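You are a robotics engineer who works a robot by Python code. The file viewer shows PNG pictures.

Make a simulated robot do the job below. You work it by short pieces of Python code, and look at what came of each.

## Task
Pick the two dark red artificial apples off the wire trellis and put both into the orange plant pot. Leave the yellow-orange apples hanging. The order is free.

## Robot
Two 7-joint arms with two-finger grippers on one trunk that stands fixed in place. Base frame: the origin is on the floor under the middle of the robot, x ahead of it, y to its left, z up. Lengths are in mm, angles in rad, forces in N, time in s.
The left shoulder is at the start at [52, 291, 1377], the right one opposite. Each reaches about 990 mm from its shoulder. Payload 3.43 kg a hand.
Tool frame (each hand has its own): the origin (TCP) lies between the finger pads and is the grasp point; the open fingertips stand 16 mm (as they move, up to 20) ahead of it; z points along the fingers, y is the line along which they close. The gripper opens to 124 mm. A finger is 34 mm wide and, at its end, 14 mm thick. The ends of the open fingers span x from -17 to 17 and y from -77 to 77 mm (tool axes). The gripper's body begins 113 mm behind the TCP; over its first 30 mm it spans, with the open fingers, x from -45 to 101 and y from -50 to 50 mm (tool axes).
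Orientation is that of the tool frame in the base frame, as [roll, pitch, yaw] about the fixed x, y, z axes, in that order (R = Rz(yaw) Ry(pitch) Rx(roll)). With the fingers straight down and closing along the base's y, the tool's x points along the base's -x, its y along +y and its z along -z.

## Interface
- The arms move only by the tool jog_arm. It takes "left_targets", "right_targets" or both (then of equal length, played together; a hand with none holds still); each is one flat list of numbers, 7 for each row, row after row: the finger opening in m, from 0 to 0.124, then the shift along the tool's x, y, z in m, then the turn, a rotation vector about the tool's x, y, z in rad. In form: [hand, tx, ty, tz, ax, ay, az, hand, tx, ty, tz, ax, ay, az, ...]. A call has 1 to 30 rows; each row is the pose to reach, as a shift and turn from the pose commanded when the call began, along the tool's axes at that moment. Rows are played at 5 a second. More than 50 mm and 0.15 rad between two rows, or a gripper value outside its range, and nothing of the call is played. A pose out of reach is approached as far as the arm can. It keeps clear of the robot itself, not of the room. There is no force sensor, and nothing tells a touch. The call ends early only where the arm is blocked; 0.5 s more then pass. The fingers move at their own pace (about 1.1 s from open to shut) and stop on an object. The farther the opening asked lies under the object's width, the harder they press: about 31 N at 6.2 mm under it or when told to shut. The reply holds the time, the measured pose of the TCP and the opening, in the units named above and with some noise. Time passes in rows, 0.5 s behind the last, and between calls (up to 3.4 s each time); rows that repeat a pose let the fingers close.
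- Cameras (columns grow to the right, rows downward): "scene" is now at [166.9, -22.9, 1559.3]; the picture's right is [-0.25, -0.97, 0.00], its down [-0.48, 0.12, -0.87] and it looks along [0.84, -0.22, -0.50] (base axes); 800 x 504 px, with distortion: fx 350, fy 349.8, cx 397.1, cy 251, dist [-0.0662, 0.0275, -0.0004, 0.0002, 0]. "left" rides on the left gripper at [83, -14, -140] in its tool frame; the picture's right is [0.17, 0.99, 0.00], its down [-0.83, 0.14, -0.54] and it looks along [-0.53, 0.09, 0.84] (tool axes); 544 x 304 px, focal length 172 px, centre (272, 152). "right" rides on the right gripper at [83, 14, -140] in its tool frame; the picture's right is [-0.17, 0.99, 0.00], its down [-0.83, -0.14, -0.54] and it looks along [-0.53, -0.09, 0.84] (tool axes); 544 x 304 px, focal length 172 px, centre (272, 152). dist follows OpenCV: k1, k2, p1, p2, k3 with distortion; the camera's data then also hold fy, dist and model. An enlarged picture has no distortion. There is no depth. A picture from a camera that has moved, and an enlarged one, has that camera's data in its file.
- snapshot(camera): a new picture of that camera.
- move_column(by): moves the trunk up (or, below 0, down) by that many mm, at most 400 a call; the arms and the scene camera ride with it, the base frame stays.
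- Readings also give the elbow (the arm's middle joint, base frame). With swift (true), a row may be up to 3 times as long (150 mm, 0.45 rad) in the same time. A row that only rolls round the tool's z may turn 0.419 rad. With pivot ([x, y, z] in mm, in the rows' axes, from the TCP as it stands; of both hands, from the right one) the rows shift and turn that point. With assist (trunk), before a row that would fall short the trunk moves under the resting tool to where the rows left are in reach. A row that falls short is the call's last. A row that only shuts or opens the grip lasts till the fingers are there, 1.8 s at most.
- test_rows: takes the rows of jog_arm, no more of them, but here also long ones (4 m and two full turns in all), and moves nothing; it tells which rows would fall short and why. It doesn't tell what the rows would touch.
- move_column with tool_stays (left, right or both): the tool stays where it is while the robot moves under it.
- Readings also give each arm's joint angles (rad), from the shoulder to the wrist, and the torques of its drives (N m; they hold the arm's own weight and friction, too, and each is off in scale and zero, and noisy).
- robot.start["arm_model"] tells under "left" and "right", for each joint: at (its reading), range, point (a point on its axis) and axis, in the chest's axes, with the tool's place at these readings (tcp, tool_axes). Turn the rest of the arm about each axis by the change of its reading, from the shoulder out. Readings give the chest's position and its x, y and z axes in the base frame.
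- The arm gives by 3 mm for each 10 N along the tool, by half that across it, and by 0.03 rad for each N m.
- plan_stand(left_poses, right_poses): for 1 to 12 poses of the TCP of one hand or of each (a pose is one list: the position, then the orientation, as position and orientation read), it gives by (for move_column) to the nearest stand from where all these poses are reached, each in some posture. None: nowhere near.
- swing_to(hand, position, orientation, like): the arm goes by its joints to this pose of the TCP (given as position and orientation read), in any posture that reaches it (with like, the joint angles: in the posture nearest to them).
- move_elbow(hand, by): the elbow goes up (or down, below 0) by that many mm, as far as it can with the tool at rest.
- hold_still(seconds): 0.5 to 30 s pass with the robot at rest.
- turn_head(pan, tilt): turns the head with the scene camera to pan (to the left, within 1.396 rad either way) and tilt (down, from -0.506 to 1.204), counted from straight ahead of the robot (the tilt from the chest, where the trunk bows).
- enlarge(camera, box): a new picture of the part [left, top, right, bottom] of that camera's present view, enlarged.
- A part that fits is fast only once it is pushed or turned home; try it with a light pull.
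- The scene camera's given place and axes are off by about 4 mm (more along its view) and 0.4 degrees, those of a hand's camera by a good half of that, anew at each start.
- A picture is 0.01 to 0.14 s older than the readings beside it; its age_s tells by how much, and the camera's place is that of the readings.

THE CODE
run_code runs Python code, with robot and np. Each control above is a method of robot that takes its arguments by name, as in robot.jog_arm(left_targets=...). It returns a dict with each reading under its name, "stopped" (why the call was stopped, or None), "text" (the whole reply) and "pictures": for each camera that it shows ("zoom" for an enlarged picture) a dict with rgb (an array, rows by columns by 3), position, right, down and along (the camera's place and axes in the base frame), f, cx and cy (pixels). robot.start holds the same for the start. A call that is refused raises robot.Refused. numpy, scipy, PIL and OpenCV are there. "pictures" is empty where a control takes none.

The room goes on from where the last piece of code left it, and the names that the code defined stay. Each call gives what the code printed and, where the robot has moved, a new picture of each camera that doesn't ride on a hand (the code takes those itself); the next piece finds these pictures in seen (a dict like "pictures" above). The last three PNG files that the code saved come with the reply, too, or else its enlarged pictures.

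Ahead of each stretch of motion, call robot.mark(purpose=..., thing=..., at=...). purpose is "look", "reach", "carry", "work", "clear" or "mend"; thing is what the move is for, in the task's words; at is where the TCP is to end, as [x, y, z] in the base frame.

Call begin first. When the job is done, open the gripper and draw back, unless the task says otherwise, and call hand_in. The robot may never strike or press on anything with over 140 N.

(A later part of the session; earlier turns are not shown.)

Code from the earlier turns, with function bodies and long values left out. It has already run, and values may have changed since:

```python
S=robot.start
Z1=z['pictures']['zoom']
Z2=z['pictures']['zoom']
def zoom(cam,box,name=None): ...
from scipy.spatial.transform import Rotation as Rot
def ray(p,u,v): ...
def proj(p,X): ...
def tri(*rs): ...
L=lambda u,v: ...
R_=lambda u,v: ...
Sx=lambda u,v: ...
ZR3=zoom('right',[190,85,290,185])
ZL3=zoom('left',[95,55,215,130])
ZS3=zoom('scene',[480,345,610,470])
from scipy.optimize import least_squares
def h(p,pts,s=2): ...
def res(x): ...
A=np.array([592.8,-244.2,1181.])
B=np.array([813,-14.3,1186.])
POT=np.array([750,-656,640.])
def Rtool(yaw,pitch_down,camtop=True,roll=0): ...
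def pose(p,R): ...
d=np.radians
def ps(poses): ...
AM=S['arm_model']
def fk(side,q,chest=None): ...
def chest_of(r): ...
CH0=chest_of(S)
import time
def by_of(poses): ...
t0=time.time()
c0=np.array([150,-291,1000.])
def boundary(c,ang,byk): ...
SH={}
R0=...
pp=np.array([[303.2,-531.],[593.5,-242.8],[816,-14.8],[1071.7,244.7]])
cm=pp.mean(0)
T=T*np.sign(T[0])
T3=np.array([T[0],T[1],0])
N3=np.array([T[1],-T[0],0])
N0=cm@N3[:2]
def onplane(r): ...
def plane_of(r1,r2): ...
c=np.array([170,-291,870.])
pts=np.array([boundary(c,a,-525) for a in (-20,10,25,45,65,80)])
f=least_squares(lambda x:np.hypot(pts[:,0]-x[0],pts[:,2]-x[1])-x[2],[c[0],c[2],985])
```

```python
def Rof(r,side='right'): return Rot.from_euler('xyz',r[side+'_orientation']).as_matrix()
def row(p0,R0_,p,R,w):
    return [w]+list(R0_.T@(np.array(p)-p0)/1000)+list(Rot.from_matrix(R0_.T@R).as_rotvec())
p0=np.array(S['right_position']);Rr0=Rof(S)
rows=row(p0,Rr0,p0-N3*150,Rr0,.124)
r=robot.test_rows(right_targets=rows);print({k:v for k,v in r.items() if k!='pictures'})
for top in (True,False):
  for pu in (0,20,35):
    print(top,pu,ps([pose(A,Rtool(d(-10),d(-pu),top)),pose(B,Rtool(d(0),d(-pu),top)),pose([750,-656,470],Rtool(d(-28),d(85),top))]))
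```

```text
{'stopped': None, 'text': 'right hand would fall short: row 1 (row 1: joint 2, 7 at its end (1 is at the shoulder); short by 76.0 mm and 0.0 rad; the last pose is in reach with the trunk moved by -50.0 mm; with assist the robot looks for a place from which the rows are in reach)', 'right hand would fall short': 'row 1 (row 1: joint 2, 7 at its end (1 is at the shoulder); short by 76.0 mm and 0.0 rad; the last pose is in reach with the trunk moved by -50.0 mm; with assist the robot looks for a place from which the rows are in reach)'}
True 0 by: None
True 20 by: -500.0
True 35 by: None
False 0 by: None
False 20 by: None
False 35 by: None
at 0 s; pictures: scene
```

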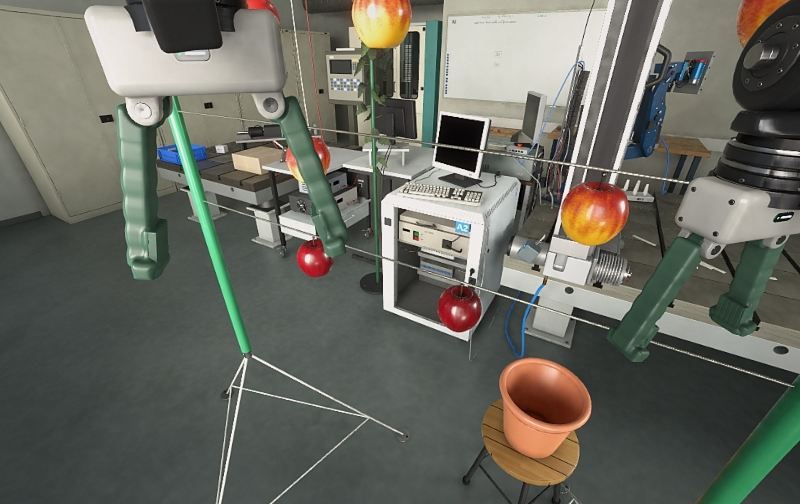

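```python
potp=pose([750,-656,470],Rtool(d(-28),d(85),True))
for nm,X in (('A',A),('B',B)):
  for top in (True,False):
    print(nm,'camtop',top)
    for pu in (-15,0,15,30,45,60):
        print('  pu',pu,[(y,by_of([pose(X,Rtool(d(y),d(-pu),top)),potp])) for y in (-45,-30,-15,0,15)])
```

```text
A camtop True
  pu -15 [(-45, None), (-30, None), (-15, None), (0, -500.0), (15, -500.0)]
  pu 0 [(-45, None), (-30, None), (-15, None), (0, -500.0), (15, -500.0)]
  pu 15 [(-45, None), (-30, None), (-15, None), (0, -500.0), (15, -500.0)]
  pu 30 [(-45, None), (-30, None), (-15, -500.0), (0, None), (15, None)]
  pu 45 [(-45, None), (-30, None), (-15, -500.0), (0, None), (15, None)]
  pu 60 [(-45, -500.0), (-30, -500.0), (-15, -500.0), (0, -500.0), (15, -500.0)]
A camtop False
  pu -15 [(-45, None), (-30, None), (-15, None), (0, -500.0), (15, -500.0)]
  pu 0 [(-45, None), (-30, None), (-15, None), (0, None), (15, -500.0)]
  pu 15 [(-45, None), (-30, None), (-15, None), (0, -500.0), (15, -500.0)]
  pu 30 [(-45, None), (-30, None), (-15, -500.0), (0, None), (15, None)]
  pu 45 [(-45, None), (-30, -500.0), (-15, -500.0), (0, None), (15, None)]
  pu 60 [(-45, -500.0), (-30, -500.0), (-15, -500.0), (0, -500.0), (15, -500.0)]
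B camtop True
  pu -15 [(-45, None), (-30, None), (-15, None), (0, None), (15, None)]
  pu 0 [(-45, None), (-30, None), (-15, None), (0, None), (15, -500.0)]
  pu 15 [(-45, None), (-30, None), (-15, -500.0), (0, -500.0), (15, -500.0)]
  pu 30 [(-45, None), (-30, None), (-15, None), (0, None), (15, -500.0)]
  pu 45 [(-45, None), (-30, None), (-15, None), (0, None), (15, -500.0)]
  pu 60 [(-45, None), (-30, None), (-15, None), (0, None), (15, -500.0)]
B camtop False
  pu -15 [(-45, None), (-30, None), (-15, None), (0, None), (15, None)]
  pu 0 [(-45, None), (-30, None), (-15, None), (0, None), (15, None)]
  pu 15 [(-45, None), (-30, None), (-15, -500.0), (0, -500.0), (15, -500.0)]
  pu 30 [(-45, None), (-30, None), (-15, None), (0, None), (15, -500.0)]
  pu 45 [(-45, None), (-30, None), (-15, None), (0, None), (15, -500.0)]
  pu 60 [(-45, None), (-30, None), (-15, None), (0, None), (15, -500.0)]
at 0 s; pictures: scene
```

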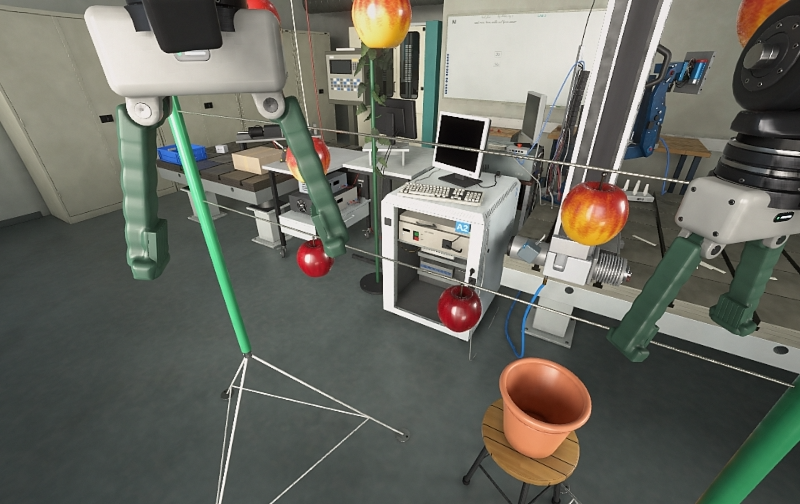

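```python
def rodr(a,th):
    K=np.array([[0,-a[2],a[1]],[a[2],0,-a[0]],[-a[1],a[0],0]]);return np.eye(3)+np.sin(th)*K+(1-np.cos(th))*K@K
ZC={}
for s in('left','right'):
    o=fk(s,np.zeros(7));ZC[s]=(o[0],o[1],o[2],o[3],np.array(AM[s]['range']))
def fk(side,q,chest=None):
    tcp0,R0_,P,Ax,_=ZC[side]
    if chest is None: Rm=np.eye(3);t=np.zeros(3)
    else: t,Rm=chest
    pts=np.empty((7,3));axs=np.empty((7,3))
    for i in range(7):
        pts[i]=Rm@P[i]+t;axs[i]=Rm@Ax[i]
        Rm=Rm@rodr(Ax[i],q[i]);t=pts[i]-Rm@P[i]
    return Rm@tcp0+t,Rm@R0_,pts,axs
def ik(side,p,R,chest,q0,margin=0.03,it=60):
    q=np.array(q0,float);lim=ZC[side][4];lo=lim[:,0]+margin;hi=lim[:,1]-margin
    for _ in range(it):
        t,Rt,pts,axs=fk(side,q,chest)
        e=np.r_[(p-t)/300,Rot.from_matrix(R@Rt.T).as_rotvec()]
        if np.linalg.norm(e)<2e-3: return q,True
        J=np.vstack([np.cross(axs,t-pts).T/300,axs.T])
        n=np.linalg.norm(e)
        if n>.5:e=e*.5/n
        w=np.ones(7)
        for _2 in range(3):
            Jw=J*w;dq=w*(Jw.T@np.linalg.solve(Jw@Jw.T+1e-3*np.eye(6),e))
            bad=((q<=lo+1e-9)&(dq<0))|((q>=hi-1e-9)&(dq>0))
            if not bad.any():break
            w[bad]=0
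        q=np.clip(q+dq,lo,hi)
    return q,False
rng=np.random.default_rng(0)
def ikall(side,p,R,chest,n=20,margin=.03):
    lim=ZC[side][4];out=[]
    for _ in range(n):
        q,ok=ik(side,np.array(p,float),R,chest,rng.uniform(lim[:,0],lim[:,1]),margin)
        if ok:out.append(q)
    return out
def chest_at(sh,bow):
    Rc=Rot.from_euler('y',bow).as_matrix()
    return np.array([sh[0],0,sh[1]])-Rc@np.array([20,0,0]),Rc
sh=np.array([175,-291,870.])
for th in range(60,181,10):
    dirv=np.array([np.sin(d(th)),0,-np.cos(d(th))]);Rr=Rtool(0,d(90-th),False)
    print(th,by_of([pose(sh+dirv*930,Rr),potp]),[len(ikall('right',sh+dirv*930,Rr,chest_at((175,870),b),6))>0 for b in (.6,.9,1.2,1.5)])
```

```text
60 -500.0 [True, True, False, True]
70 -500.0 [True, True, True, True]
80 -500.0 [True, True, True, True]
90 -500.0 [True, True, True, True]
100 -500.0 [True, True, True, True]
110 -500.0 [True, True, True, False]
120 -500.0 [True, True, True, False]
130 -500.0 [True, True, False, False]
140 -500.0 [True, True, False, False]
150 None [True, False, False, False]
160 None [True, False, False, False]
170 None [False, False, False, False]
180 None [False, False, False, False]
at 0 s; pictures: scene
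```

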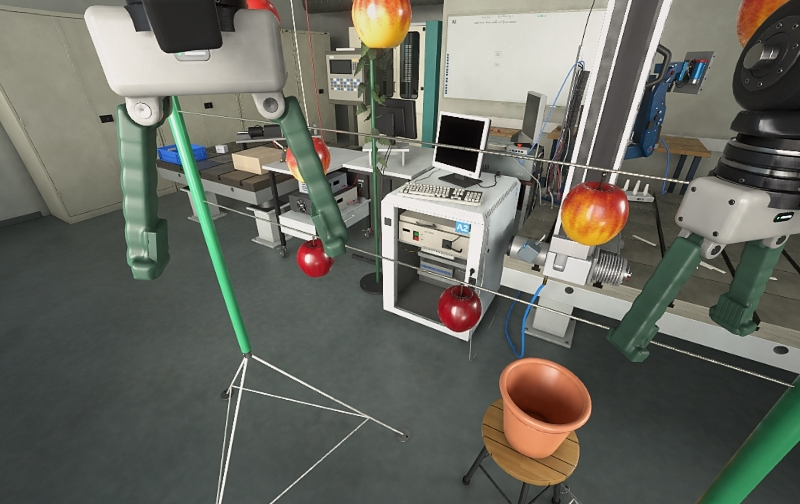

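```python
PR=np.array([293.,-542]);PL=np.array([1080.,252])
def P3(xy,z): return np.array([xy[0],xy[1],z],float)
OBS={'lowwire':(P3(PR,1231),P3(PL,1241),2),'midwire':(P3(PR,1444),P3(PL,1454),2),'topwire':(P3(PR,1650),P3(PL,1665),2),
 'poleR':(P3(PR,690),P3(PR,1800),16),'poleL':(P3(PL,690),P3(PL,1800),16),
 'legR1':(P3(PR,695),np.array([711,-873,0.]),6),'legR2':(P3(PR,695),np.array([341,-8,0.]),6),'legL':(P3(PL,695),np.array([1098,-299,0.]),6)}
for nm,X in dict(yR=(481,-353,1392),yL=(808,-23,1395),yT=(694,-138,1603),yTL=(857,26,1608),yTR=(423,-412,1600),A=A,B=B).items():
    X=np.array(X,float);OBS[nm]=(X,X+[0,0,1e-3],39)
def seg(a,b,n,r): return [np.r_[a+(b-a)*s,r] for s in np.linspace(0,1,n)]
def toolpts(w=124):
    G=[]
    for sy in(-1,1):
        for sx in (-9,9):
            G+=seg(np.array([sx,sy*40,-113.]),np.array([sx,sy*(w/2+7),10.]),8,9)
        for sx in(-22,22):
            for z in(-135,-165):G.append([sx,sy*30,z,25])
    for y in (0,28):
        for z in(-135,-160): G.append([83,y,z,22])
    return np.array(G,float)
def body(side,q,chest,w=124,held=False):
    t,Rt,P,_=fk(side,q,chest)
    Bp=seg(P[1],P[3],8,62)+seg(P[3],P[4],7,54)+seg(P[4],P[5],3,50)+seg(P[5],t-Rt[:,2]*175,3,48)
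    G=toolpts(w).copy()
    if side=='left':G[:,1]*=-1
    G[:,:3]=G[:,:3]@Rt.T+t
    out=np.vstack([Bp,G])
    if held: out=np.vstack([out,np.r_[t,39]])
    return out
def potdist(X):
    rr=np.hypot(X[:,0]-POT[0],X[:,1]-POT[1]);Q=np.stack([rr,X[:,2]],1);best=np.full(len(X),1e9)
    for a,b,r in (((128,635),(128,635.1),11),((120,630),(85,410),4),((0,405),(85,405),5),((0,385),(175,385),15)):
        a=np.array(a,float);b=np.array(b,float);s=np.clip((Q-a)@(b-a)/((b-a)@(b-a)),0,1)
        best=np.minimum(best,np.linalg.norm(Q-a-s[:,None]*(b-a),axis=1)-r)
    return best-X[:,3]
def clear(X,skip=()):
    out={}
    for nm,(a,b,r) in OBS.items():
        if nm in skip: continue
        s=np.clip((X[:,:3]-a)@(b-a)/((b-a)@(b-a)),0,1)
        out[nm]=(np.linalg.norm(X[:,:3]-a-s[:,None]*(b-a),axis=1)-r-X[:,3]).min()
    if 'pot' not in skip: out['pot']=potdist(X).min()
    return out
def worst(c,n=3): return [(k_,int(v)) for k_,v in sorted(c.items(),key=lambda kv:kv[1])[:n]]
def jm(side,q): lim=ZC[side][4];return np.minimum(q-lim[:,0],lim[:,1]-q).min()
q0=np.array(S['right_joint angles'])
print('start',worst(clear(body('right',q0,CH0)),6))
CHL=chest_at((175,870),.85)
def best(p,R,chest,skip=(),n=25,m=2,w=124):
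    qs=ikall('right',p,R,chest,n);qs.sort(key=lambda q:-min(jm('right',q),min(clear(body('right',q,chest,w),skip).values())/60+.2))
    for q in qs[:m]: print('    ',q,'jm %.2f'%jm('right',q),'elb',fk('right',q,chest)[2][3].round(),worst(clear(body('right',q,chest,w),skip)))
    return qs
for nm,X,ch,cands in (('A hi',A,CH0,[(-20,0),(-20,25),(-35,25)]),('B hi',B,CH0,[(0,0),(0,20),(15,10)]),('A lo',A,CHL,[(-20,45),(-20,60),(0,30)]),('B lo',B,CHL,[(0,15),(15,30),(-10,20)])):
    for y,pu in cands:
        print(nm,y,pu);best(X,Rtool(d(y),d(-pu),False),ch,skip=(nm[0],))
for pd in (90,80):
    print('pot',pd);best([750,-656,480],Rtool(d(-30),d(pd),False),CHL,m=4,w=80)
```

```text
start [('yTR', 0), ('midwire', 13), ('poleR', 53), ('yR', 61), ('topwire', 64), ('lowwire', 68)]
A hi -20 0
     [ 0.39  -0.122 -0.549  2.19   1.002 -0.374 -0.642] jm 0.28 elb [  99. -228.  999.] [('lowwire', 33), ('yR', 164), ('B', 203)]
     [ 0.535  0.071 -0.765  2.174  1.3   -0.432 -0.593] jm 0.17 elb [ 150. -296. 1004.] [('lowwire', 33), ('yR', 164), ('B', 204)]
A hi -20 25
     [ 0.583  0.28  -0.959  1.887  1.302  0.029 -0.125] jm 0.16 elb [ 162. -372. 1016.] [('lowwire', 35), ('poleR', 136), ('yR', 175)]
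     [ 0.59   0.284 -0.97   1.886  1.313  0.024 -0.122] jm 0.15 elb [ 164. -374. 1017.] [('lowwire', 35), ('poleR', 134), ('yR', 175)]
A hi -35 25
     [ 0.448 -0.106 -0.606  1.772  1.088  0.315 -0.356] jm 0.30 elb [ 120. -232. 1002.] [('lowwire', 31), ('yR', 170), ('B', 200)]
     [ 0.368 -0.229 -0.444  1.8    0.858  0.391 -0.439] jm 0.17 elb [  92. -190. 1007.] [('lowwire', 31), ('yR', 170), ('B', 200)]
B hi 0 0
     [ 1.542  0.121 -1.73   1.27   0.851 -1.053  0.961] jm 0.52 elb [ 411. -306. 1234.] [('lowwire', 18), ('A', 42), ('yR', 78)]
     [ 1.414  0.097 -1.53   1.257  0.906 -0.929  0.728] jm 0.50 elb [ 393. -296. 1195.] [('lowwire', 31), ('A', 59), ('yR', 122)]
B hi 0 20
     [ 1.269 -0.056 -1.478  0.888  1.141 -0.407  0.689] jm 0.33 elb [ 361. -238. 1151.] [('lowwire', 44), ('A', 108), ('yL', 158)]
     [ 1.365 -0.043 -1.714  0.862  1.195 -0.601  0.834] jm 0.27 elb [ 378. -243. 1175.] [('lowwire', 44), ('A', 90), ('yL', 158)]
B hi 15 10
     [ 1.061  0.104 -0.954  1.326  0.546 -0.283  0.455] jm 0.51 elb [ 321. -305. 1101.] [('lowwire', 42), ('A', 77), ('yL', 160)]
     [ 1.061  0.104 -0.953  1.326  0.546 -0.283  0.454] jm 0.51 elb [ 321. -305. 1100.] [('lowwire', 42), ('A', 77), ('yL', 160)]
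A lo -20 45
     [ 1.808 -0.348 -0.471  2.463  1.015 -0.642 -1.347] jm 0.05 elb [ 483. -146.  688.] [('lowwire', 36), ('yR', 172), ('poleR', 199)]
     [ 1.823 -0.321 -0.492  2.464  1.055 -0.641 -1.348] jm 0.05 elb [ 489. -155.  691.] [('lowwire', 36), ('yR', 173), ('poleR', 199)]
A lo -20 60
     [ 1.774  0.123 -0.626  2.392  0.916 -0.425 -0.783] jm 0.12 elb [ 497. -319.  659.] [('lowwire', 38), ('legR2', 156), ('poleR', 161)]
     [ 1.733  0.063 -0.561  2.393  0.824 -0.422 -0.787] jm 0.12 elb [ 490. -298.  647.] [('lowwire', 38), ('legR2', 159), ('poleR', 170)]
A lo 0 30
B lo 0 15
     [ 2.529  0.05  -1.135  1.587  0.899 -1.419  0.239] jm 0.44 elb [ 557. -281.  925.] [('lowwire', 42), ('A', 122), ('yL', 159)]
     [ 2.581  0.152 -1.123  1.649  0.251 -1.464  0.878] jm 0.39 elb [ 553. -321.  945.] [('lowwire', 42), ('A', 83), ('yL', 159)]
B lo 15 30
     [ 2.265  0.148 -0.929  1.733  0.527 -0.93   0.478] jm 0.55 elb [ 558. -322.  829.] [('lowwire', 56), ('A', 122), ('yL', 158)]
     [ 2.126 -0.008 -0.713  1.736  0.492 -0.865  0.221] jm 0.39 elb [ 550. -267.  781.] [('lowwire', 56), ('A', 122), ('yL', 158)]
B lo -10 20
     [ 2.776  0.127 -1.281  1.555 -0.452 -1.593  1.673] jm 0.19 elb [ 533. -309. 1013.] [('lowwire', 41), ('A', 48), ('yL', 158)]
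     [ 2.778  0.118 -1.26   1.544 -0.561 -1.592  1.76 ] jm 0.19 elb [ 533. -306. 1014.] [('lowwire', 41), ('A', 46), ('yL', 158)]
pot 90
     [ 1.743  0.457  0.193  0.814  0.53  -1.814 -0.473] jm 0.19 elb [ 462. -466.  680.] [('pot', 1), ('poleR', 74), ('legR2', 81)]
     [ 1.727  0.453  0.47   0.844 -0.412 -1.818  0.29 ] jm 0.19 elb [ 454. -473.  675.] [('pot', 0), ('poleR', 68), ('legR2', 73)]
     [ 2.381  0.576 -2.411  0.32  -1.178  0.789  2.018] jm 0.15 elb [ 508. -483.  833.] [('pot', 3), ('poleR', 80), ('legR1', 153)]
     [ 2.39   0.584 -2.414  0.342 -1.167  0.783  2.033] jm 0.15 elb [ 507. -485.  836.] [('pot', 3), ('poleR', 79), ('legR1', 153)]
pot 80
     [ 1.568  0.383  0.502  1.142 -0.267 -1.769  0.157] jm 0.24 elb [ 427. -449.  624.] [('pot', -20), ('legR2', 47), ('poleR', 73)]
     [ 2.138  0.899 -1.175  0.761 -1.389 -0.301  1.874] jm 0.08 elb [ 431. -574.  809.] [('pot', -20), ('poleR', 3), ('legR1', 86)]
     [-0.384  2.392  0.327  1.095 -0.59   0.483  2.635] jm 0.17 elb [ 458. -546.  937.] [('pot', -20), ('poleR', 30), ('legR1', 173)]
     [-0.708  2.23   1.222  0.904 -1.155  0.121  2.139] jm 0.31 elb [ 435. -577.  862.] [('pot', -20), ('poleR', 4), ('legR1', 120)]
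at 0 s; pictures: none, as the robot has not moved
```

```python
qL0=np.array(S['left_joint angles'])
def selfpts(chest,qL):
    c,Rc=chest
    X=[np.r_[c+Rc@np.array(p[:3],float),p[3]] for p in ([0,0,200,115],[0,0,-60,150],[0,-70,-60,130],[0,70,-60,130],[0,0,-220,140],[0,0,-380,140])]
    return np.vstack([X,body('left',qL,chest)])
def selfclear(X,SP):
    X=X[4:]
    return (np.linalg.norm(X[:,None,:3]-SP[None,:,:3],axis=2)-X[:,3:4]-SP[None,:,3]).min()
SP0=selfpts(CH0,qL0)
def pathinfo(qa,qb,chest,SP,n=15,w=124,held=False,skip=()):
    ta=fk('right',qa,chest)[0];tb=fk('right',qb,chest)[0];cl={};dev=0;sink=0;tr=[]
    for s in np.linspace(0,1,n):
        q=qa+(qb-qa)*s;X=body('right',q,chest,w,held);c=clear(X,skip);c['self']=selfclear(X,SP)
        for k_,v in c.items():cl[k_]=min(cl.get(k_,1e9),v)
        t=fk('right',q,chest)[0];u=np.clip((t-ta)@(tb-ta)/((tb-ta)@(tb-ta)),0,1)
        dev=max(dev,np.linalg.norm(t-ta-u*(tb-ta)));sink=max(sink,min(ta[2],tb[2])-t[2]);tr.append((t,worst(c,2),fk('right',q,chest)[2][3]))
    return cl,dev,sink,tr
p0,Rr0=fk('right',q0,CH0)[:2]
for dv in ([-40,60,-40],[-30,100,-60],[-40,120,-120],[-20,150,-150],[0,200,-200]):
    q1,ok=ik('right',p0+dv,Rr0,CH0,q0);X=body('right',q1,CH0)
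    print(dv,ok,q1,worst(clear(X)),int(selfclear(X,SP0)),robot.test_rows(right_targets=row(p0,Rr0,p0+dv,Rr0,.124))['text'])
for nm,X,y,pu in (('A',A,-20,25),('B',B,10,15)):
    Rg=Rtool(d(y),d(-pu),False);pre=X-Rg[:,2]*130
    qs=ikall('right',pre,Rg,CH0,12);qs.sort(key=lambda q:-jm('right',q))
    q2=qs[0];print(nm,q2)
    q1,ok=ik('right',p0+[-30,100,-60],Rr0,CH0,q0)
    cl,dev,sink,tr=pathinfo(q1,q2,CH0,SP0,11)
    print(worst(cl),dev,sink)
    for t in tr:print('   ',t[0].round(),t[1],t[2].round())
```

```text
[-40, 60, -40] False [ 0.36   2.536  0.383  2.483 -0.773  0.765  2.972] [('yTR', 65), ('midwire', 70), ('lowwire', 77)] 179 right hand would fall short: row 1 (row 1: joint 7 at its end (1 is at the shoulder); short by 18.0 mm and 0.0 rad; the last pose is in reach with the trunk moved by -100.0 mm; with assist the robot looks for a place from which the rows are in reach)
[-30, 100, -60] False [ 0.259  2.536  0.42   2.483 -0.722  0.691  2.972] [('yR', 68), ('lowwire', 73), ('midwire', 74)] 174 right hand would fall short: row 1 (row 1: joint 7 at its end (1 is at the shoulder); short by 54.0 mm and 0.0 rad; the last pose is in reach with the trunk moved by -150.0 mm; with assist the robot looks for a place from which the rows are in reach)
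[-40, 120, -120] False [ 0.045  2.536  0.428  2.483 -0.672  0.531  2.972] [('poleR', 48), ('yR', 55), ('topwire', 64)] 174 right hand would fall short: row 1 (row 1: joint 7 at its end (1 is at the shoulder); short by 102.0 mm and 0.0 rad; the last pose is in reach with the trunk moved by 50.0 mm; with assist the robot looks for a place from which the rows are in reach)
[-20, 150, -150] False [-0.106  2.536  0.473  2.483 -0.639  0.379  2.972] [('poleR', 9), ('topwire', 23), ('yR', 49)] 172 right hand would fall short: row 1 (row 1: joint 7 at its end (1 is at the shoulder); short by 138.0 mm and 0.0 rad; the last pose is in reach with the trunk moved by 50.0 mm; with assist the robot looks for a place from which the rows are in reach)
[0, 200, -200] False [-0.36   2.536  0.568  2.483 -0.609  0.133  2.972] [('poleR', -30), ('topwire', -7), ('yTR', 39)] 166 right hand would fall short: row 1 (row 1: joint 5, 7 at its end (1 is at the shoulder); short by 201.0 mm and 0.0 rad; another posture of the arm reaches the last pose; with assist the robot looks for a place from which the rows are in reach)
A [ 0.094  0.038 -0.71   1.984  0.925  0.434 -0.265]
[('poleR', -47), ('lowwire', -46), ('midwire', -21)] 113.03325446960449 0
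    [ 322. -310. 1259.] [('yR', 68), ('lowwire', 73)] [ 107. -500. 1698.]
    [ 344. -269. 1256.] [('poleR', 37), ('midwire', 38)] [ 108. -575. 1633.]
    [ 371. -240. 1267.] [('poleR', -9), ('midwire', -7)] [ 104. -632. 1551.]
    [ 400. -227. 1283.] [('poleR', -46), ('midwire', -21)] [  95. -667. 1457.]
    [ 430. -231. 1293.] [('poleR', -47), ('lowwire', 18)] [  82. -676. 1359.]
    [ 457. -246. 1292.] [('lowwire', -46), ('poleR', -39)] [  66. -659. 1261.]
    [ 479. -263. 1274.] [('lowwire', -10), ('poleR', -2)] [  47. -618. 1172.]
    [ 492. -273. 1241.] [('lowwire', -3), ('poleR', 61)] [  27. -555. 1097.]
    [ 497. -269. 1200.] [('lowwire', 15), ('A', 62)] [   9. -475. 1041.]
    [ 493. -246. 1158.] [('lowwire', 57), ('A', 59)] [  -6. -383. 1007.]
    [ 482. -204. 1126.] [('self', 74), ('A', 90)] [ -17. -285.  998.]
B [ 0.754  0.134 -0.97   1.638  0.789 -0.171  0.156]
[('poleR', -62), ('midwire', -43), ('A', -28)] 220.09813288108464 0
    [ 322. -310. 1259.] [('yR', 68), ('lowwire', 73)] [ 107. -500. 1698.]
    [ 379. -284. 1277.] [('yR', 27), ('midwire', 32)] [  91. -573. 1638.]
    [ 438. -279. 1304.] [('poleR', -17), ('midwire', -17)] [  81. -630. 1561.]
    [ 494. -293. 1327.] [('poleR', -52), ('midwire', -43)] [  78. -665. 1473.]
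    [ 546. -316. 1332.] [('poleR', -37), ('yR', -18)] [  84. -676. 1378.]
    [ 593. -336. 1316.] [('poleR', -39), ('lowwire', -1)] [  99. -663. 1285.]
    [ 634. -337. 1279.] [('poleR', -62), ('lowwire', -21)] [ 122. -627. 1200.]
    [ 668. -308. 1232.] [('poleR', -23), ('A', 0)] [ 149. -570. 1129.]
    [ 692. -245. 1187.] [('A', -28), ('lowwire', 21)] [ 177. -496. 1075.]
    [ 701. -151. 1157.] [('A', -1), ('lowwire', 62)] [ 204. -410. 1043.]
    [ 689.  -36. 1152.] [('lowwire', 63), ('B', 90)] [ 224. -316. 1033.]
at 0 s; pictures: scene
```

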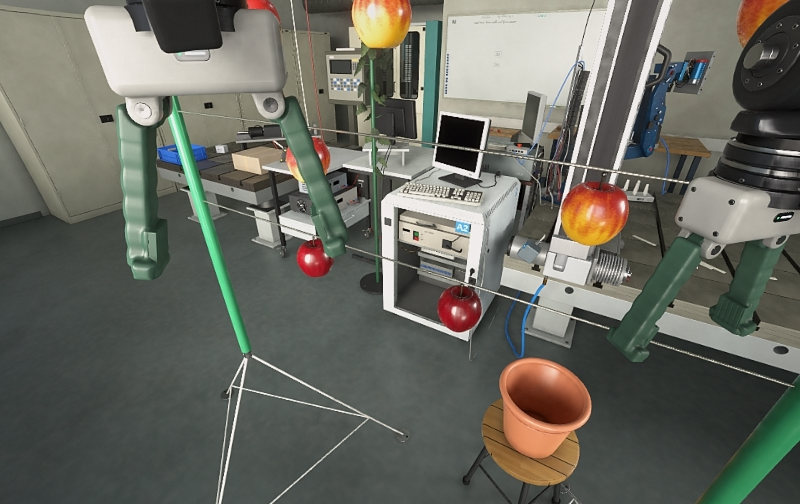

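```python
from scipy.optimize import minimize
LIM=ZC['right'][4]
OA=np.array([v[0] for v in OBS.values()]);OB=np.array([v[1] for v in OBS.values()]);OR=np.array([v[2] for v in OBS.values()]);ON=list(OBS)
G124=toolpts(124);G80=toolpts(80)
sU=np.linspace(0,1,8)[:,None];sF=np.linspace(0,1,7)[:,None];s3=np.linspace(0,1,3)[:,None]
RAD=np.r_[[62]*8,[54]*7,[50]*3,[48]*3]
def fbody(q,chest,G=G124):
    t,Rt,P,_=fk('right',q,chest)
    X=np.vstack([P[1]+(P[3]-P[1])*sU,P[3]+(P[4]-P[3])*sF,P[4]+(P[5]-P[4])*s3,P[5]+(t-Rt[:,2]*175-P[5])*s3,G[:,:3]@Rt.T+t])
    return np.c_[X,np.r_[RAD,G[:,3]]],t,Rt
def fclear(X):
    D=OB-OA;V=X[:,None,:3]-OA[None]
    s=np.clip((V*D).sum(2)/(D*D).sum(1),0,1)
    return (np.linalg.norm(V-s[...,None]*D,axis=2)-OR-X[:,3:4]).min(0)
def segcost(qa,qb,chest,SP,want,n=10,ramp=None,G=G124):
    c=0;ts=[]
    for s in np.linspace(0,1,n):
        X,t,_=fbody(qa+(qb-qa)*s,chest,G);ts.append(t)
        w=want if ramp is None else min(want,ramp+s*want*4)
        c+=(np.maximum(0,w-fclear(X))**2).sum()+max(0,45-selfclear(X,SP))**2
    ts=np.array(ts);ta,tb=ts[0],ts[-1];u=np.clip((ts-ta)@(tb-ta)/((tb-ta)@(tb-ta)+1e-6),0,1)
    dev=np.linalg.norm(ts-ta-u[:,None]*(tb-ta),axis=1).max();sink=min(ta[2],tb[2])-ts[:,2].min()
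    return c/100+max(0,dev-140)**2/50+max(0,sink-20)**2/20+np.linalg.norm(np.diff(ts,axis=0),axis=1).sum()/200+np.linalg.norm(qb-qa)*.7
def plan1(X,y,pu,back=130,seed=0):
    Rg=Rtool(d(y),d(-pu),False);pre=X-Rg[:,2]*back
    qs=ikall('right',pre,Rg,CH0,12);qs.sort(key=lambda q:-jm('right',q));q2=qs[0]
    bestr=None
    for init in ([-.4,1.3,0,2.35,0,.3,1.3],[-.8,1.,0,2.2,-.5,0,1.]):
        f=minimize(lambda q:segcost(q0,q,CH0,SP0,70,12,ramp=0)+segcost(q,q2,CH0,SP0,70),init,bounds=[(a+.08,b-.08) for a,b in LIM],method='L-BFGS-B',options=dict(maxiter=30,eps=1e-3))
        if bestr is None or f.fun<bestr.fun:bestr=f
    print(bestr.fun,bestr.x,q2)
    for a,b in((q0,bestr.x),(bestr.x,q2)):
        cl,dev,sink,tr=pathinfo(a,b,CH0,SP0,9);print(worst(cl),dev,sink)
        for t in tr:print('   ',t[0].round(),t[1],t[2].round())
    return bestr.x,q2
t0=time.time();vA=plan1(A,-20,25);print(time.time()-t0);vB=plan1(B,10,15)
```

```text
665.62937503611 [-1.072  0.651 -0.841  2.433  1.216  1.219 -0.803] [ 0.112  0.056 -0.738  1.981  0.964  0.424 -0.255]
[('poleR', -45), ('midwire', -28), ('lowwire', -11)] 142.73737748768224 26.811003643568938
    [ 350. -376. 1319.] [('yTR', 0), ('midwire', 13)] [ 114. -558. 1650.]
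    [ 320. -326. 1230.] [('midwire', -28), ('poleR', -11)] [ 141. -612. 1572.]
    [ 275. -271. 1183.] [('poleR', -45), ('midwire', -24)] [ 139. -651. 1486.]
    [ 236. -227. 1175.] [('poleR', -32), ('lowwire', -11)] [ 108. -672. 1401.]
    [ 212. -207. 1187.] [('poleR', 31), ('lowwire', 60)] [  51. -674. 1330.]
    [ 199. -214. 1200.] [('self', 67), ('poleR', 127)] [ -25. -657. 1281.]
    [ 183. -243. 1204.] [('self', 73), ('lowwire', 208)] [-110. -622. 1261.]
    [ 149. -283. 1201.] [('self', 106), ('poleR', 209)] [-192. -570. 1269.]
    [  96. -317. 1201.] [('self', 100), ('poleR', 250)] [-261. -505. 1305.]
[('self', 9), ('A', 90), ('lowwire', 107)] 68.44173694356857 32.77305955334873
    [  96. -317. 1201.] [('self', 100), ('poleR', 250)] [-261. -505. 1305.]
    [ 124. -308. 1170.] [('self', 86), ('poleR', 235)] [-261. -481. 1255.]
    [ 159. -299. 1142.] [('self', 52), ('poleR', 216)] [-251. -456. 1204.]
    [ 202. -288. 1118.] [('self', 24), ('poleR', 199)] [-231. -430. 1155.]
    [ 251. -276. 1102.] [('self', 9), ('poleR', 188)] [-202. -403. 1109.]
    [ 306. -262. 1093.] [('self', 13), ('lowwire', 184)] [-164. -376. 1068.]
    [ 363. -246. 1094.] [('self', 35), ('lowwire', 161)] [-118. -348. 1035.]
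    [ 423. -226. 1105.] [('self', 58), ('A', 126)] [ -67. -320. 1011.]
    [ 482. -204. 1126.] [('self', 78), ('A', 90)] [ -11. -291.  996.]
7.7602150440216064
695.4375854500909 [-1.064  0.418 -0.652  2.433  0.808 -0.025 -0.027] [ 0.743  0.127 -0.952  1.641  0.773 -0.165  0.146]
[('poleR', -40), ('midwire', -29), ('lowwire', -11)] 142.13381994451447 0
    [ 350. -376. 1319.] [('yTR', 0), ('midwire', 13)] [ 114. -558. 1650.]
    [ 352. -344. 1219.] [('midwire', -29), ('poleR', -14)] [ 138. -618. 1564.]
    [ 334. -296. 1142.] [('poleR', -40), ('midwire', -18)] [ 130. -658. 1468.]
    [ 311. -247. 1092.] [('poleR', -33), ('lowwire', -11)] [  90. -675. 1376.]
    [ 293. -213. 1062.] [('poleR', 30), ('lowwire', 60)] [  23. -668. 1300.]
    [ 276. -205. 1034.] [('poleR', 134), ('self', 185)] [ -63. -638. 1251.]
    [ 245. -220.  998.] [('self', 157), ('poleR', 210)] [-153. -585. 1234.]
    [ 183. -245.  957.] [('self', 103), ('poleR', 223)] [-236. -514. 1250.]
    [  81. -260.  926.] [('self', 54), ('poleR', 269)] [-298. -430. 1292.]
[('self', 13), ('lowwire', 63), ('B', 90)] 125.81253624335618 38.82224967288903
    [  81. -260.  926.] [('self', 54), ('poleR', 269)] [-298. -430. 1292.]
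    [ 145. -235.  901.] [('self', 39), ('poleR', 251)] [-275. -416. 1214.]
    [ 218. -208.  887.] [('self', 13), ('poleR', 247)] [-234. -401. 1143.]
    [ 299. -180.  888.] [('self', 13), ('poleR', 268)] [-178. -387. 1083.]
    [ 385. -151.  905.] [('self', 42), ('poleR', 269)] [-109. -373. 1036.]
    [ 470. -121.  941.] [('self', 88), ('A', 221)] [ -30. -358. 1006.]
    [552. -92. 994.] [('self', 112), ('A', 156)] [  55. -343.  995.]
    [ 626.  -64. 1065.] [('self', 113), ('A', 115)] [ 140. -329. 1003.]
    [ 689.  -36. 1152.] [('lowwire', 63), ('B', 90)] [ 221. -314. 1031.]
at 0 s; pictures: none, as the robot has not moved
```

```python
def qclear(q,chest=CH0,SP=SP0):
    X,t,_=fbody(q,chest);return fclear(X).min(),selfclear(X,SP)
# how well can the forearm clear the pole as j2 sweeps, as function of j1,j3 ?
for j2 in (2.45,2.2,2.0,1.8,1.57,1.3,1.0):
    print('j2',j2)
    for j1 in (-1.05,-.6,-.2,.2,.6,1.2):
        out=[]
        for j3 in (-1.5,-1,-.5,0,.5,1,1.5,2):
            q=np.array([j1,j2,j3,2.42,0,0,0]);X,t,_=fbody(q,CH0)
            P=fk('right',q,CH0)[2]
            out.append('%4d(z%4d)'%(fclear(X[:18]).min(),P[4][2]))
        print('  j1 %5.2f'%j1,' '.join(out))
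```

```text
j2 2.45
  j1 -1.05  -57(z1361)  -55(z1255)  -57(z1186)  -35(z1171)  -22(z1213)  -24(z1302)  -40(z1416)  -38(z1527)
  j1 -0.60  -52(z1365)  -61(z1289)  -68(z1256)  -59(z1276)  -49(z1342)  -43(z1440)  -43(z1544)  -49(z1629)
  j1 -0.20   21(z1370)    6(z1333)  -29(z1339)  -19(z1387)  -16(z1464)   -7(z1553)    4(z1630)   16(z1678)
  j1  0.20  123(z1377)   29(z1385)  -27(z1428)   17(z1496)   65(z1572)  104(z1638)  119(z1677)  134(z1679)
  j1  0.60  143(z1384)   14(z1435)  -12(z1509)   40(z1587)  137(z1650)  218(z1682)  233(z1676)  241(z1633)
  j1  1.20  113(z1391)   38(z1491)   37(z1588)  143(z1658)  269(z1683)  269(z1658)  269(z1588)  269(z1492)
j2 2.2
  j1 -1.05    0(z1347)   -6(z1242)  -17(z1176)  -33(z1164)  -53(z1210)  -54(z1301)  -52(z1416)  -62(z1527)
  j1 -0.60   27(z1319)   17(z1247)    3(z1223)  -43(z1254)  -51(z1332)  -54(z1438)  -43(z1546)  -20(z1630)
  j1 -0.20   76(z1304)   63(z1273)  -16(z1291)  -30(z1356)  -19(z1450)    2(z1551)   32(z1634)   53(z1679)
  j1  0.20  139(z1301)   35(z1315)  -32(z1373)   -4(z1460)   36(z1556)   85(z1636)  129(z1681)  144(z1680)
  j1  0.60  118(z1309)   -6(z1367)  -23(z1455)   28(z1552)  103(z1633)  182(z1680)  210(z1680)  218(z1634)
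  j1  1.20   50(z1341)  -15(z1446)    9(z1552)  112(z1634)  236(z1672)  257(z1656)  261(z1591)  262(z1492)
j2 2.0
  j1 -1.05   65(z1336)   59(z1232)   47(z1168)   27(z1158)  -26(z1205)  -45(z1299)  -52(z1415)  -35(z1525)
  j1 -0.60   82(z1285)   72(z1215)   56(z1196)  -15(z1234)  -42(z1319)  -33(z1430)  -15(z1540)   20(z1622)
  j1 -0.20  113(z1254)  100(z1226)    5(z1252)  -28(z1326)  -21(z1430)    0(z1539)   45(z1625)   94(z1668)
  j1  0.20  148(z1243)   43(z1261)  -27(z1328)  -21(z1426)   12(z1533)   67(z1622)  131(z1670)  153(z1668)
  j1  0.60  101(z1253)  -14(z1315)  -29(z1411)    6(z1519)   71(z1611)  155(z1666)  195(z1670)  203(z1621)
  j1  1.20    5(z1303)  -40(z1410)    3(z1522)   89(z1611)  202(z1657)  236(z1647)  241(z1584)  244(z1484)
j2 1.8
  j1 -1.05  124(z1327)  118(z1223)  109(z1160)   81(z1151)    9(z1200)  -28(z1294)  -30(z1410)  -12(z1521)
  j1 -0.60  130(z1253)  121(z1185)   99(z1170)   12(z1212)  -26(z1301)  -30(z1415)   -6(z1527)   47(z1608)
  j1 -0.20  141(z1209)  130(z1182)   29(z1213)  -22(z1294)  -25(z1404)   -2(z1517)   50(z1606)  123(z1647)
  j1  0.20  156(z1191)   62(z1211)  -17(z1283)  -28(z1389)   -4(z1503)   50(z1597)  131(z1648)  161(z1644)
  j1  0.60   97(z1202)    0(z1266)  -32(z1367)   -9(z1482)   44(z1582)  132(z1642)  182(z1648)  190(z1599)
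  j1  1.20   -4(z1269)  -28(z1377)   -7(z1493)   62(z1587)  168(z1637)  208(z1631)  215(z1570)  219(z1468)
j2 1.57
  j1 -1.05  182(z1317)  178(z1214)  170(z1151)  134(z1143)   34(z1192)  -14(z1287)  -26(z1403)   -1(z1513)
  j1 -0.60  178(z1223)  171(z1155)  144(z1141)   42(z1185)  -12(z1276)  -27(z1391)   -5(z1503)   64(z1584)
  j1 -0.20  173(z1164)  163(z1139)   60(z1172)   -7(z1255)  -27(z1368)  -11(z1483)   46(z1572)  149(z1613)
  j1  0.20  165(z1139)   80(z1161)    1(z1235)  -25(z1344)  -15(z1461)   29(z1557)  128(z1609)  169(z1605)
  j1  0.60  100(z1152)   12(z1217)  -22(z1321)  -21(z1438)   15(z1541)  105(z1603)  168(z1610)  176(z1560)
  j1  1.20    1(z1235)  -26(z1344)  -15(z1461)   29(z1557)  127(z1609)  169(z1605)  177(z1544)  182(z1442)
j2 1.3
  j1 -1.05  233(z1309)  230(z1206)  225(z1142)  186(z1133)   60(z1182)  -12(z1276)  -29(z1392)    0(z1502)
  j1 -0.60  223(z1197)  218(z1128)  194(z1112)   83(z1153)    1(z1242)  -31(z1356)  -14(z1467)   78(z1548)
  j1 -0.20  204(z1126)  195(z1099)  100(z1130)   16(z1209)  -27(z1318)  -23(z1431)   40(z1519)  171(z1561)
  j1  0.20  174(z1095)  109(z1115)   31(z1186)  -14(z1291)  -31(z1404)   11(z1497)  124(z1548)  178(z1544)
  j1  0.60  104(z1109)   35(z1172)   -8(z1273)  -29(z1387)   -9(z1485)   82(z1545)  148(z1550)  158(z1501)
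  j1  1.20    1(z1206)  -25(z1314)  -32(z1429)   -2(z1523)   78(z1572)  113(z1565)  123(z1504)  129(z1403)
j2 1.0
  j1 -1.05  265(z1304)  264(z1200)  262(z1135)  228(z1123)   97(z1169)   17(z1261)    8(z1377)   52(z1488)
  j1 -0.60  258(z1181)  255(z1110)  246(z1088)  120(z1121)   14(z1201)  -23(z1309)   29(z1418)  127(z1501)
  j1 -0.20  237(z1104)  230(z1074)  150(z1095)   53(z1162)  -13(z1260)  -27(z1363)   72(z1447)  203(z1491)
  j1  0.20  186(z1070)  143(z1085)   73(z1146)   10(z1237)  -28(z1336)    0(z1419)  132(z1465)  190(z1464)
  j1  0.60  100(z1084)   53(z1143)   11(z1234)  -18(z1334)  -28(z1419)   56(z1469)  125(z1470)  136(z1423)
  j1  1.20  -18(z1189)  -38(z1294)  -49(z1403)  -36(z1487)   19(z1528)   39(z1514)   50(z1449)   57(z1350)
at 0 s; pictures: none, as the robot has not moved
```

```python
def chain(qs,want=60,n=9):
    c=0
    for i in range(len(qs)-1):
        c+=segcost(qs[i],qs[i+1],CH0,SP0,want,n,ramp=0 if i==0 else None)
    return c
def show(qs,chest=CH0,SP=None,n=9,**kw):
    SP=SP0 if SP is None else SP
    for a,b in zip(qs[:-1],qs[1:]):
        cl,dev,sink,tr=pathinfo(a,b,chest,SP,25,**kw);print(b,worst(cl,4),'dev %d sink %d'%(dev,sink))
        for t in tr[::3]:print('   ',t[0].round(),t[1],t[2].round())
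RgA=Rtool(d(-20),d(-25),False);preA=A-RgA[:,2]*130
qA=ik('right',preA,RgA,CH0,[0.1,0.05,-.74,1.98,.96,.42,-.25])[0]
bnds=[(a+.07,b-.07) for a,b in LIM]
results=[];t0=time.time()
inits=[([1.3,2.4,-.3,2.44,0,1.,1.5],[.5,1.7,-1.7,2.4,0,.5,.5]),
       ([1.5,2.3,-.3,2.44,-.8,0,2.],[.8,1.7,-2.,2.4,.8,-.5,.8]),
       ([1.5,2.3,-.8,2.44,.5,1,1.],[-.2,1.2,-1.2,2.3,1,0,0]),
       ([1.8,2.2,-1.5,2.44,.5,0,1.],[0,1.2,-1.5,2.2,1,.5,0])]
for i1,i2 in inits:
    f=minimize(lambda x:chain([q0,x[:7],x[7:],qA]),i1+i2,bounds=bnds*2,method='L-BFGS-B',options=dict(maxiter=45,eps=1e-3))
    results.append((f.fun,f.x));print(f.fun,f.x,time.time()-t0)
results.sort(key=lambda r:r[0]);x=results[0][1];show([q0,x[:7],x[7:],qA])
```

```text
10.999331436515003 [ 2.195  2.496 -0.485  2.443 -0.965  1.727  2.248  0.565  2.368 -1.678
  2.443  0.543  1.548  1.155] 8.340851783752441
143.97513990582397 [ 0.981  2.372  1.23   2.443 -0.994  1.438  1.059 -0.067  1.011 -1.823
  2.443  1.396  0.621  2.027] 16.868292570114136
202.84539717637807 [ 1.618  2.496 -0.287  2.443  0.09   1.622  0.938 -0.623  0.994 -1.309
  2.443  1.014  0.704 -0.039] 23.04160189628601
27.339794558492372 [ 2.897  2.496 -1.4    2.443 -1.396  1.904  2.102 -0.164  1.899 -1.492
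  2.443  0.586  0.692  1.084] 32.449400424957275
[ 2.195  2.496 -0.485  2.443 -0.965  1.727  2.248] [('yTR', 0), ('midwire', 13), ('poleR', 53), ('topwire', 53)] dev 60 sink 0
    [ 350. -376. 1319.] [('yTR', 0), ('midwire', 13)] [ 114. -558. 1650.]
    [ 320. -384. 1357.] [('yTR', 27), ('midwire', 42)] [  47. -555. 1660.]
    [ 285. -388. 1389.] [('midwire', 58), ('poleR', 61)] [ -21. -552. 1653.]
    [ 246. -389. 1412.] [('poleR', 65), ('midwire', 80)] [ -87. -549. 1629.]
    [ 207. -386. 1428.] [('poleR', 86), ('midwire', 107)] [-146. -546. 1589.]
    [ 167. -380. 1436.] [('poleR', 119), ('midwire', 136)] [-194. -543. 1535.]
    [ 129. -371. 1437.] [('self', 144), ('poleR', 150)] [-228. -541. 1469.]
    [  93. -361. 1432.] [('self', 129), ('poleR', 181)] [-244. -538. 1397.]
    [  60. -352. 1421.] [('self', 118), ('poleR', 212)] [-242. -535. 1321.]
[ 0.565  2.368 -1.678  2.443  0.543  1.548  1.155] [('poleR', 58), ('midwire', 73), ('self', 118), ('lowwire', 129)] dev 38 sink 0
    [  60. -352. 1421.] [('self', 118), ('poleR', 212)] [-242. -535. 1321.]
    [  81. -353. 1416.] [('self', 128), ('poleR', 165)] [-241. -543. 1379.]
    [  99. -352. 1405.] [('poleR', 122), ('self', 135)] [-228. -550. 1435.]
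    [ 112. -350. 1389.] [('poleR', 83), ('midwire', 106)] [-206. -557. 1485.]
    [ 120. -347. 1371.] [('poleR', 61), ('midwire', 75)] [-176. -564. 1528.]
    [ 123. -345. 1353.] [('poleR', 59), ('midwire', 83)] [-139. -569. 1564.]
    [ 120. -344. 1335.] [('poleR', 75), ('midwire', 120)] [ -98. -574. 1592.]
    [ 114. -345. 1319.] [('poleR', 96), ('self', 132)] [ -54. -579. 1612.]
    [ 104. -348. 1306.] [('self', 126), ('poleR', 126)] [  -8. -583. 1623.]
[ 0.11   0.054 -0.735  1.981  0.96   0.426 -0.256] [('poleR', 54), ('self', 78), ('A', 82), ('lowwire', 92)] dev 71 sink 0
    [ 104. -348. 1306.] [('self', 126), ('poleR', 126)] [  -8. -583. 1623.]
    [ 142. -330. 1257.] [('poleR', 92), ('lowwire', 106)] [  26. -643. 1534.]
    [ 186. -294. 1219.] [('poleR', 61), ('lowwire', 103)] [  51. -674. 1430.]
    [ 234. -249. 1196.] [('poleR', 59), ('self', 116)] [  63. -673. 1320.]
    [ 287. -208. 1189.] [('poleR', 103), ('self', 139)] [  64. -641. 1214.]
    [ 344. -181. 1191.] [('poleR', 131), ('lowwire', 141)] [  52. -580. 1122.]
    [ 401. -174. 1189.] [('lowwire', 110), ('A', 113)] [  33. -497. 1051.]
    [ 450. -185. 1170.] [('A', 85), ('lowwire', 92)] [  10. -398. 1009.]
    [ 482. -204. 1126.] [('self', 78), ('A', 90)] [ -12. -290.  997.]
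at 0 s; pictures: none, as the robot has not moved
```

```python
bot=h(ZR3,[(470,305),(478,330),(500,352),(530,367),(560,370),(590,363),(607,352)])+h(ZL3,[(457,268),(462,305),(480,345),(515,380),(560,405)])+h(ZS3,[(625,520),(680,527),(740,552),(790,585),(822,617)])
def resb(x): return [np.linalg.norm((o+dd*(x[2]-o[2])/dd[2])[:2]-x[:2])-x[3] for o,dd in bot]
f=least_squares(resb,[750,-656,410,80]);print('bottom',f.x,f.fun)
f=least_squares(lambda x:resb([753,-659,x[0],x[1]]),[410,80]);print('bottom',f.x,f.fun)
RgB=Rtool(d(8),d(-15),False)
xb=results[0][1]
res2=[]
for back in (150,280):
    pre=B-RgB[:,2]*back
    for qi in ([.3,-.05,-.6,1.9,.5,0,0],[.5,.2,-1.1,1.9,1.,0,0]):
        q2,ok=ik('right',pre,RgB,CH0,qi,margin=.15)
        f=minimize(lambda x:chain([q0,x[:7],x[7:],q2],55),xb,bounds=bnds*2,method='L-BFGS-B',options=dict(maxiter=45,eps=1e-3))
        res2.append((f.fun,f.x,q2,back));print(back,ok,q2,f.fun,f.x)
res2.sort(key=lambda r:r[0]);_,x,q2,back=res2[0];show([q0,x[:7],x[7:],q2])
```

```text
bottom [ 755.526 -662.374  400.458   92.405] [-2.653  1.357  1.249  2.066  1.213  0.744 -0.072  1.064  2.422  4.175
  1.053 -3.133 -1.498 -0.728 -1.624 -2.106 -3.532]
bottom [405.24   92.797] [-1.456  2.569  2.218  2.49   0.966 -0.31  -1.668  0.674  2.303  4.271
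  1.29  -2.888 -1.96  -1.019 -1.765 -2.161 -3.553]
150 True [ 0.498 -0.094 -0.615  1.705  0.469 -0.029 -0.132] 12.115448096630907 [ 2.196  2.496 -0.628  2.443 -0.915  1.662  2.223  0.62   2.205 -1.834
  2.443  0.535  1.491  1.155]
150 True [ 0.719  0.119 -1.     1.667  0.86  -0.162  0.098] 12.375712350463784 [ 2.33   2.496 -0.769  2.443 -0.845  1.743  2.097  0.514  2.16  -1.808
  2.443  0.469  1.937  1.154]
280 True [ 0.2    0.007 -0.714  1.95   0.522  0.075 -0.216] 11.218347597427805 [ 2.093  2.496 -0.486  2.443 -0.995  1.612  2.292  0.676  2.29  -1.744
  2.443  0.562  1.431  1.148]
280 True [ 0.479  0.217 -1.119  1.916  0.997 -0.037 -0.054] 10.916787366817118 [ 2.109  2.496 -0.529  2.443 -0.99   1.628  2.299  0.93   2.172 -1.951
  2.443  0.486  1.384  1.169]
[ 2.109  2.496 -0.529  2.443 -0.99   1.628  2.299] [('yTR', 0), ('midwire', 13), ('topwire', 53), ('poleR', 53)] dev 53 sink 0
    [ 350. -376. 1319.] [('yTR', 0), ('midwire', 13)] [ 114. -558. 1650.]
    [ 321. -387. 1353.] [('yTR', 24), ('midwire', 40)] [  50. -555. 1660.]
    [ 289. -394. 1382.] [('midwire', 53), ('poleR', 54)] [ -15. -552. 1654.]
    [ 253. -398. 1403.] [('poleR', 56), ('midwire', 72)] [ -79. -549. 1633.]
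    [ 217. -397. 1417.] [('poleR', 73), ('midwire', 95)] [-136. -547. 1597.]
    [ 182. -392. 1425.] [('poleR', 102), ('midwire', 122)] [-185. -544. 1548.]
    [ 148. -384. 1427.] [('poleR', 131), ('midwire', 151)] [-221. -541. 1487.]
    [ 116. -374. 1424.] [('self', 142), ('poleR', 159)] [-241. -539. 1418.]
    [  87. -363. 1417.] [('self', 128), ('poleR', 187)] [-245. -536. 1346.]
[ 0.93   2.172 -1.951  2.443  0.486  1.384  1.169] [('poleR', 52), ('midwire', 75), ('lowwire', 98), ('self', 108)] dev 39 sink 0
    [  87. -363. 1417.] [('self', 128), ('poleR', 187)] [-245. -536. 1346.]
    [ 110. -361. 1406.] [('self', 134), ('poleR', 141)] [-233. -551. 1387.]
    [ 129. -356. 1390.] [('poleR', 99), ('midwire', 115)] [-216. -566. 1423.]
    [ 142. -349. 1370.] [('poleR', 71), ('midwire', 85)] [-194. -579. 1454.]
    [ 150. -342. 1350.] [('poleR', 55), ('midwire', 75)] [-169. -590. 1480.]
    [ 154. -335. 1329.] [('poleR', 54), ('midwire', 102)] [-143. -601. 1500.]
    [ 152. -330. 1309.] [('poleR', 69), ('lowwire', 98)] [-117. -610. 1514.]
    [ 146. -328. 1289.] [('poleR', 92), ('lowwire', 111)] [ -91. -618. 1525.]
    [ 136. -330. 1270.] [('self', 108), ('poleR', 127)] [ -65. -625. 1531.]
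[ 0.479  0.217 -1.119  1.916  0.997 -0.037 -0.054] [('poleR', 48), ('A', 80), ('lowwire', 102), ('self', 108)] dev 53 sink 0
    [ 136. -330. 1270.] [('self', 108), ('poleR', 127)] [ -65. -625. 1531.]
    [ 186. -310. 1221.] [('poleR', 88), ('lowwire', 105)] [  -9. -663. 1464.]
    [ 240. -274. 1181.] [('poleR', 54), ('lowwire', 110)] [  42. -677. 1385.]
    [ 296. -227. 1155.] [('poleR', 54), ('lowwire', 116)] [  84. -668. 1301.]
    [ 352. -177. 1142.] [('poleR', 68), ('lowwire', 114)] [ 115. -637. 1218.]
    [ 408. -131. 1139.] [('poleR', 70), ('A', 102)] [ 133. -586. 1141.]
    [ 462.  -95. 1139.] [('poleR', 78), ('A', 84)] [ 138. -517. 1076.]
    [ 509.  -71. 1133.] [('A', 80), ('poleR', 114)] [ 133. -436. 1028.]
    [ 545.  -52. 1114.] [('A', 92), ('self', 119)] [ 120. -346. 1001.]
at 0 s; pictures: none, as the robot has not moved
```

```python
def selfclear(X,SP):
    Y=X[4:]
    a=(np.linalg.norm(Y[:,None,:3]-SP[None,:,:3],axis=2)-Y[:,3:4]-SP[None,:,3]).min()
    U=X[:6].copy();U[0,3]=85;U[1,3]=75;H=X[15:]
    b=(np.linalg.norm(H[:,None,:3]-U[None,:,:3],axis=2)-H[:,3:4]-U[None,:,3]).min()
    return min(a,b)
print('start self',selfclear(body('right',q0,CH0),SP0))
bnds=[(a+.12,b-.12) for a,b in LIM]
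pre=B-RgB[:,2]*280
q2,ok=ik('right',pre,RgB,CH0,[.4,.15,-1.0,1.9,.9,0,0],margin=.15)
res3=[];t0=time.time()
inits=[list(x),
 [2.0,2.44,-.5,2.39,-1.,.8,2.3, .8,2.1,-1.9,2.39,.5,.7,1.2],
 [2.0,2.44,-.5,2.39,-1.,0,2.3, .6,2.1,-1.9,2.39,0,0,1.2],
 [2.3,2.44,-.8,2.39,-1.3,.5,2.3, .5,1.9,-1.9,2.39,1,.5,1.2],
 [2.3,2.3,-.8,2.39,-.5,-.5,2.3, .8,2.1,-2.1,2.39,.8,-.5,1.2],
 [2.0,2.44,-.6,2.39,0,1.,2., .3,1.9,-1.7,2.39,1.,1.,1.]]
for ini in inits:
    ini=np.clip(ini,[b[0] for b in bnds*2],[b[1] for b in bnds*2])
    f=minimize(lambda x:chain([q0,x[:7],x[7:],q2],52),ini,bounds=bnds*2,method='L-BFGS-B',options=dict(maxiter=60,eps=1e-3))
    res3.append((f.fun,f.x));print(round(f.fun,1),f.x,round(time.time()-t0))
res3.sort(key=lambda r:r[0]);x=res3[0][1];show([q0,x[:7],x[7:],q2])
```

```text
start self 106.7575013857535
13.5 [ 2.219  2.446 -0.429  2.135 -1.258  1.783  2.549  0.955  2.344 -2.263
  2.313  0.941  1.225  1.221] 18
12.8 [ 2.035  2.446 -0.338  2.286 -1.213  1.548  2.882  1.067  2.422 -2.312
  2.393  0.793  1.114  1.594] 28
199.7 [ 2.312  2.446 -1.171  2.319 -1.346 -0.447  1.983  0.985  1.911 -1.78
  2.333 -0.533 -0.077  0.724] 37
332.5 [ 2.573  2.446 -1.126  2.386 -1.346  0.595  1.471  0.326  1.685 -1.932
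  2.393  0.499  0.407  0.465] 44
210.9 [ 2.41   2.44  -1.492  2.351 -1.037 -0.888  2.225  1.222  1.939 -2.405
  2.121  0.178 -0.192  1.08 ] 57
13.3 [ 2.476  2.446 -0.999  2.393  0.071  1.407  2.882  0.932  2.361 -2.322
  2.393  1.119  1.094  1.832] 69
[ 2.035  2.446 -0.338  2.286 -1.213  1.548  2.882] [('yTR', 0), ('midwire', 13), ('self', 46), ('topwire', 48)] dev 53 sink 0
    [ 350. -376. 1319.] [('yTR', 0), ('midwire', 13)] [ 114. -558. 1650.]
    [ 328. -389. 1360.] [('yTR', 22), ('midwire', 37)] [  53. -556. 1658.]
    [ 300. -398. 1395.] [('midwire', 48), ('poleR', 50)] [ -10. -554. 1653.]
    [ 269. -404. 1424.] [('poleR', 50), ('midwire', 66)] [ -70. -553. 1634.]
    [ 234. -407. 1446.] [('poleR', 69), ('self', 81)] [-125. -551. 1601.]
    [ 199. -407. 1462.] [('self', 77), ('poleR', 102)] [-172. -550. 1556.]
    [ 164. -405. 1471.] [('self', 75), ('poleR', 133)] [-208. -549. 1500.]
    [ 130. -401. 1475.] [('self', 70), ('poleR', 164)] [-230. -548. 1438.]
    [  97. -396. 1473.] [('self', 46), ('poleR', 192)] [-238. -546. 1371.]
[ 1.067  2.422 -2.312  2.393  0.793  1.114  1.594] [('self', 43), ('poleR', 49), ('midwire', 78), ('lowwire', 97)] dev 74 sink 0
    [  97. -396. 1473.] [('self', 46), ('poleR', 192)] [-238. -546. 1371.]
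    [ 140. -405. 1448.] [('self', 59), ('poleR', 143)] [-231. -552. 1403.]
    [ 174. -407. 1414.] [('self', 53), ('poleR', 92)] [-222. -558. 1431.]
    [ 195. -405. 1376.] [('self', 48), ('poleR', 60)] [-211. -562. 1457.]
    [ 205. -400. 1338.] [('self', 44), ('poleR', 49)] [-200. -565. 1480.]
    [ 206. -398. 1305.] [('self', 43), ('poleR', 57)] [-188. -567. 1502.]
    [ 197. -400. 1276.] [('self', 45), ('poleR', 83)] [-175. -567. 1524.]
    [ 181. -410. 1253.] [('self', 50), ('poleR', 94)] [-162. -565. 1545.]
    [ 156. -427. 1236.] [('self', 58), ('poleR', 93)] [-146. -563. 1567.]
[ 0.408  0.18  -1.023  1.924  0.893 -0.004 -0.087] [('poleR', 43), ('self', 58), ('A', 87), ('lowwire', 93)] dev 83 sink 20
    [ 156. -427. 1236.] [('self', 58), ('poleR', 93)] [-146. -563. 1567.]
    [ 208. -410. 1187.] [('poleR', 69), ('lowwire', 101)] [ -73. -630. 1515.]
    [ 264. -368. 1142.] [('poleR', 51), ('lowwire', 93)] [  -3. -668. 1440.]
    [ 317. -305. 1109.] [('poleR', 50), ('lowwire', 121)] [  58. -676. 1350.]
    [ 366. -232. 1093.] [('poleR', 69), ('lowwire', 124)] [ 101. -654. 1253.]
    [ 414. -161. 1096.] [('poleR', 75), ('A', 100)] [ 125. -602. 1161.]
    [ 460. -104. 1109.] [('poleR', 85), ('A', 88)] [ 130. -528. 1082.]
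    [ 505.  -69. 1119.] [('A', 87), ('poleR', 126)] [ 118. -436. 1025.]
    [ 545.  -52. 1113.] [('A', 92), ('self', 111)] [  96. -333.  996.]
at 0 s; pictures: none, as the robot has not moved
```

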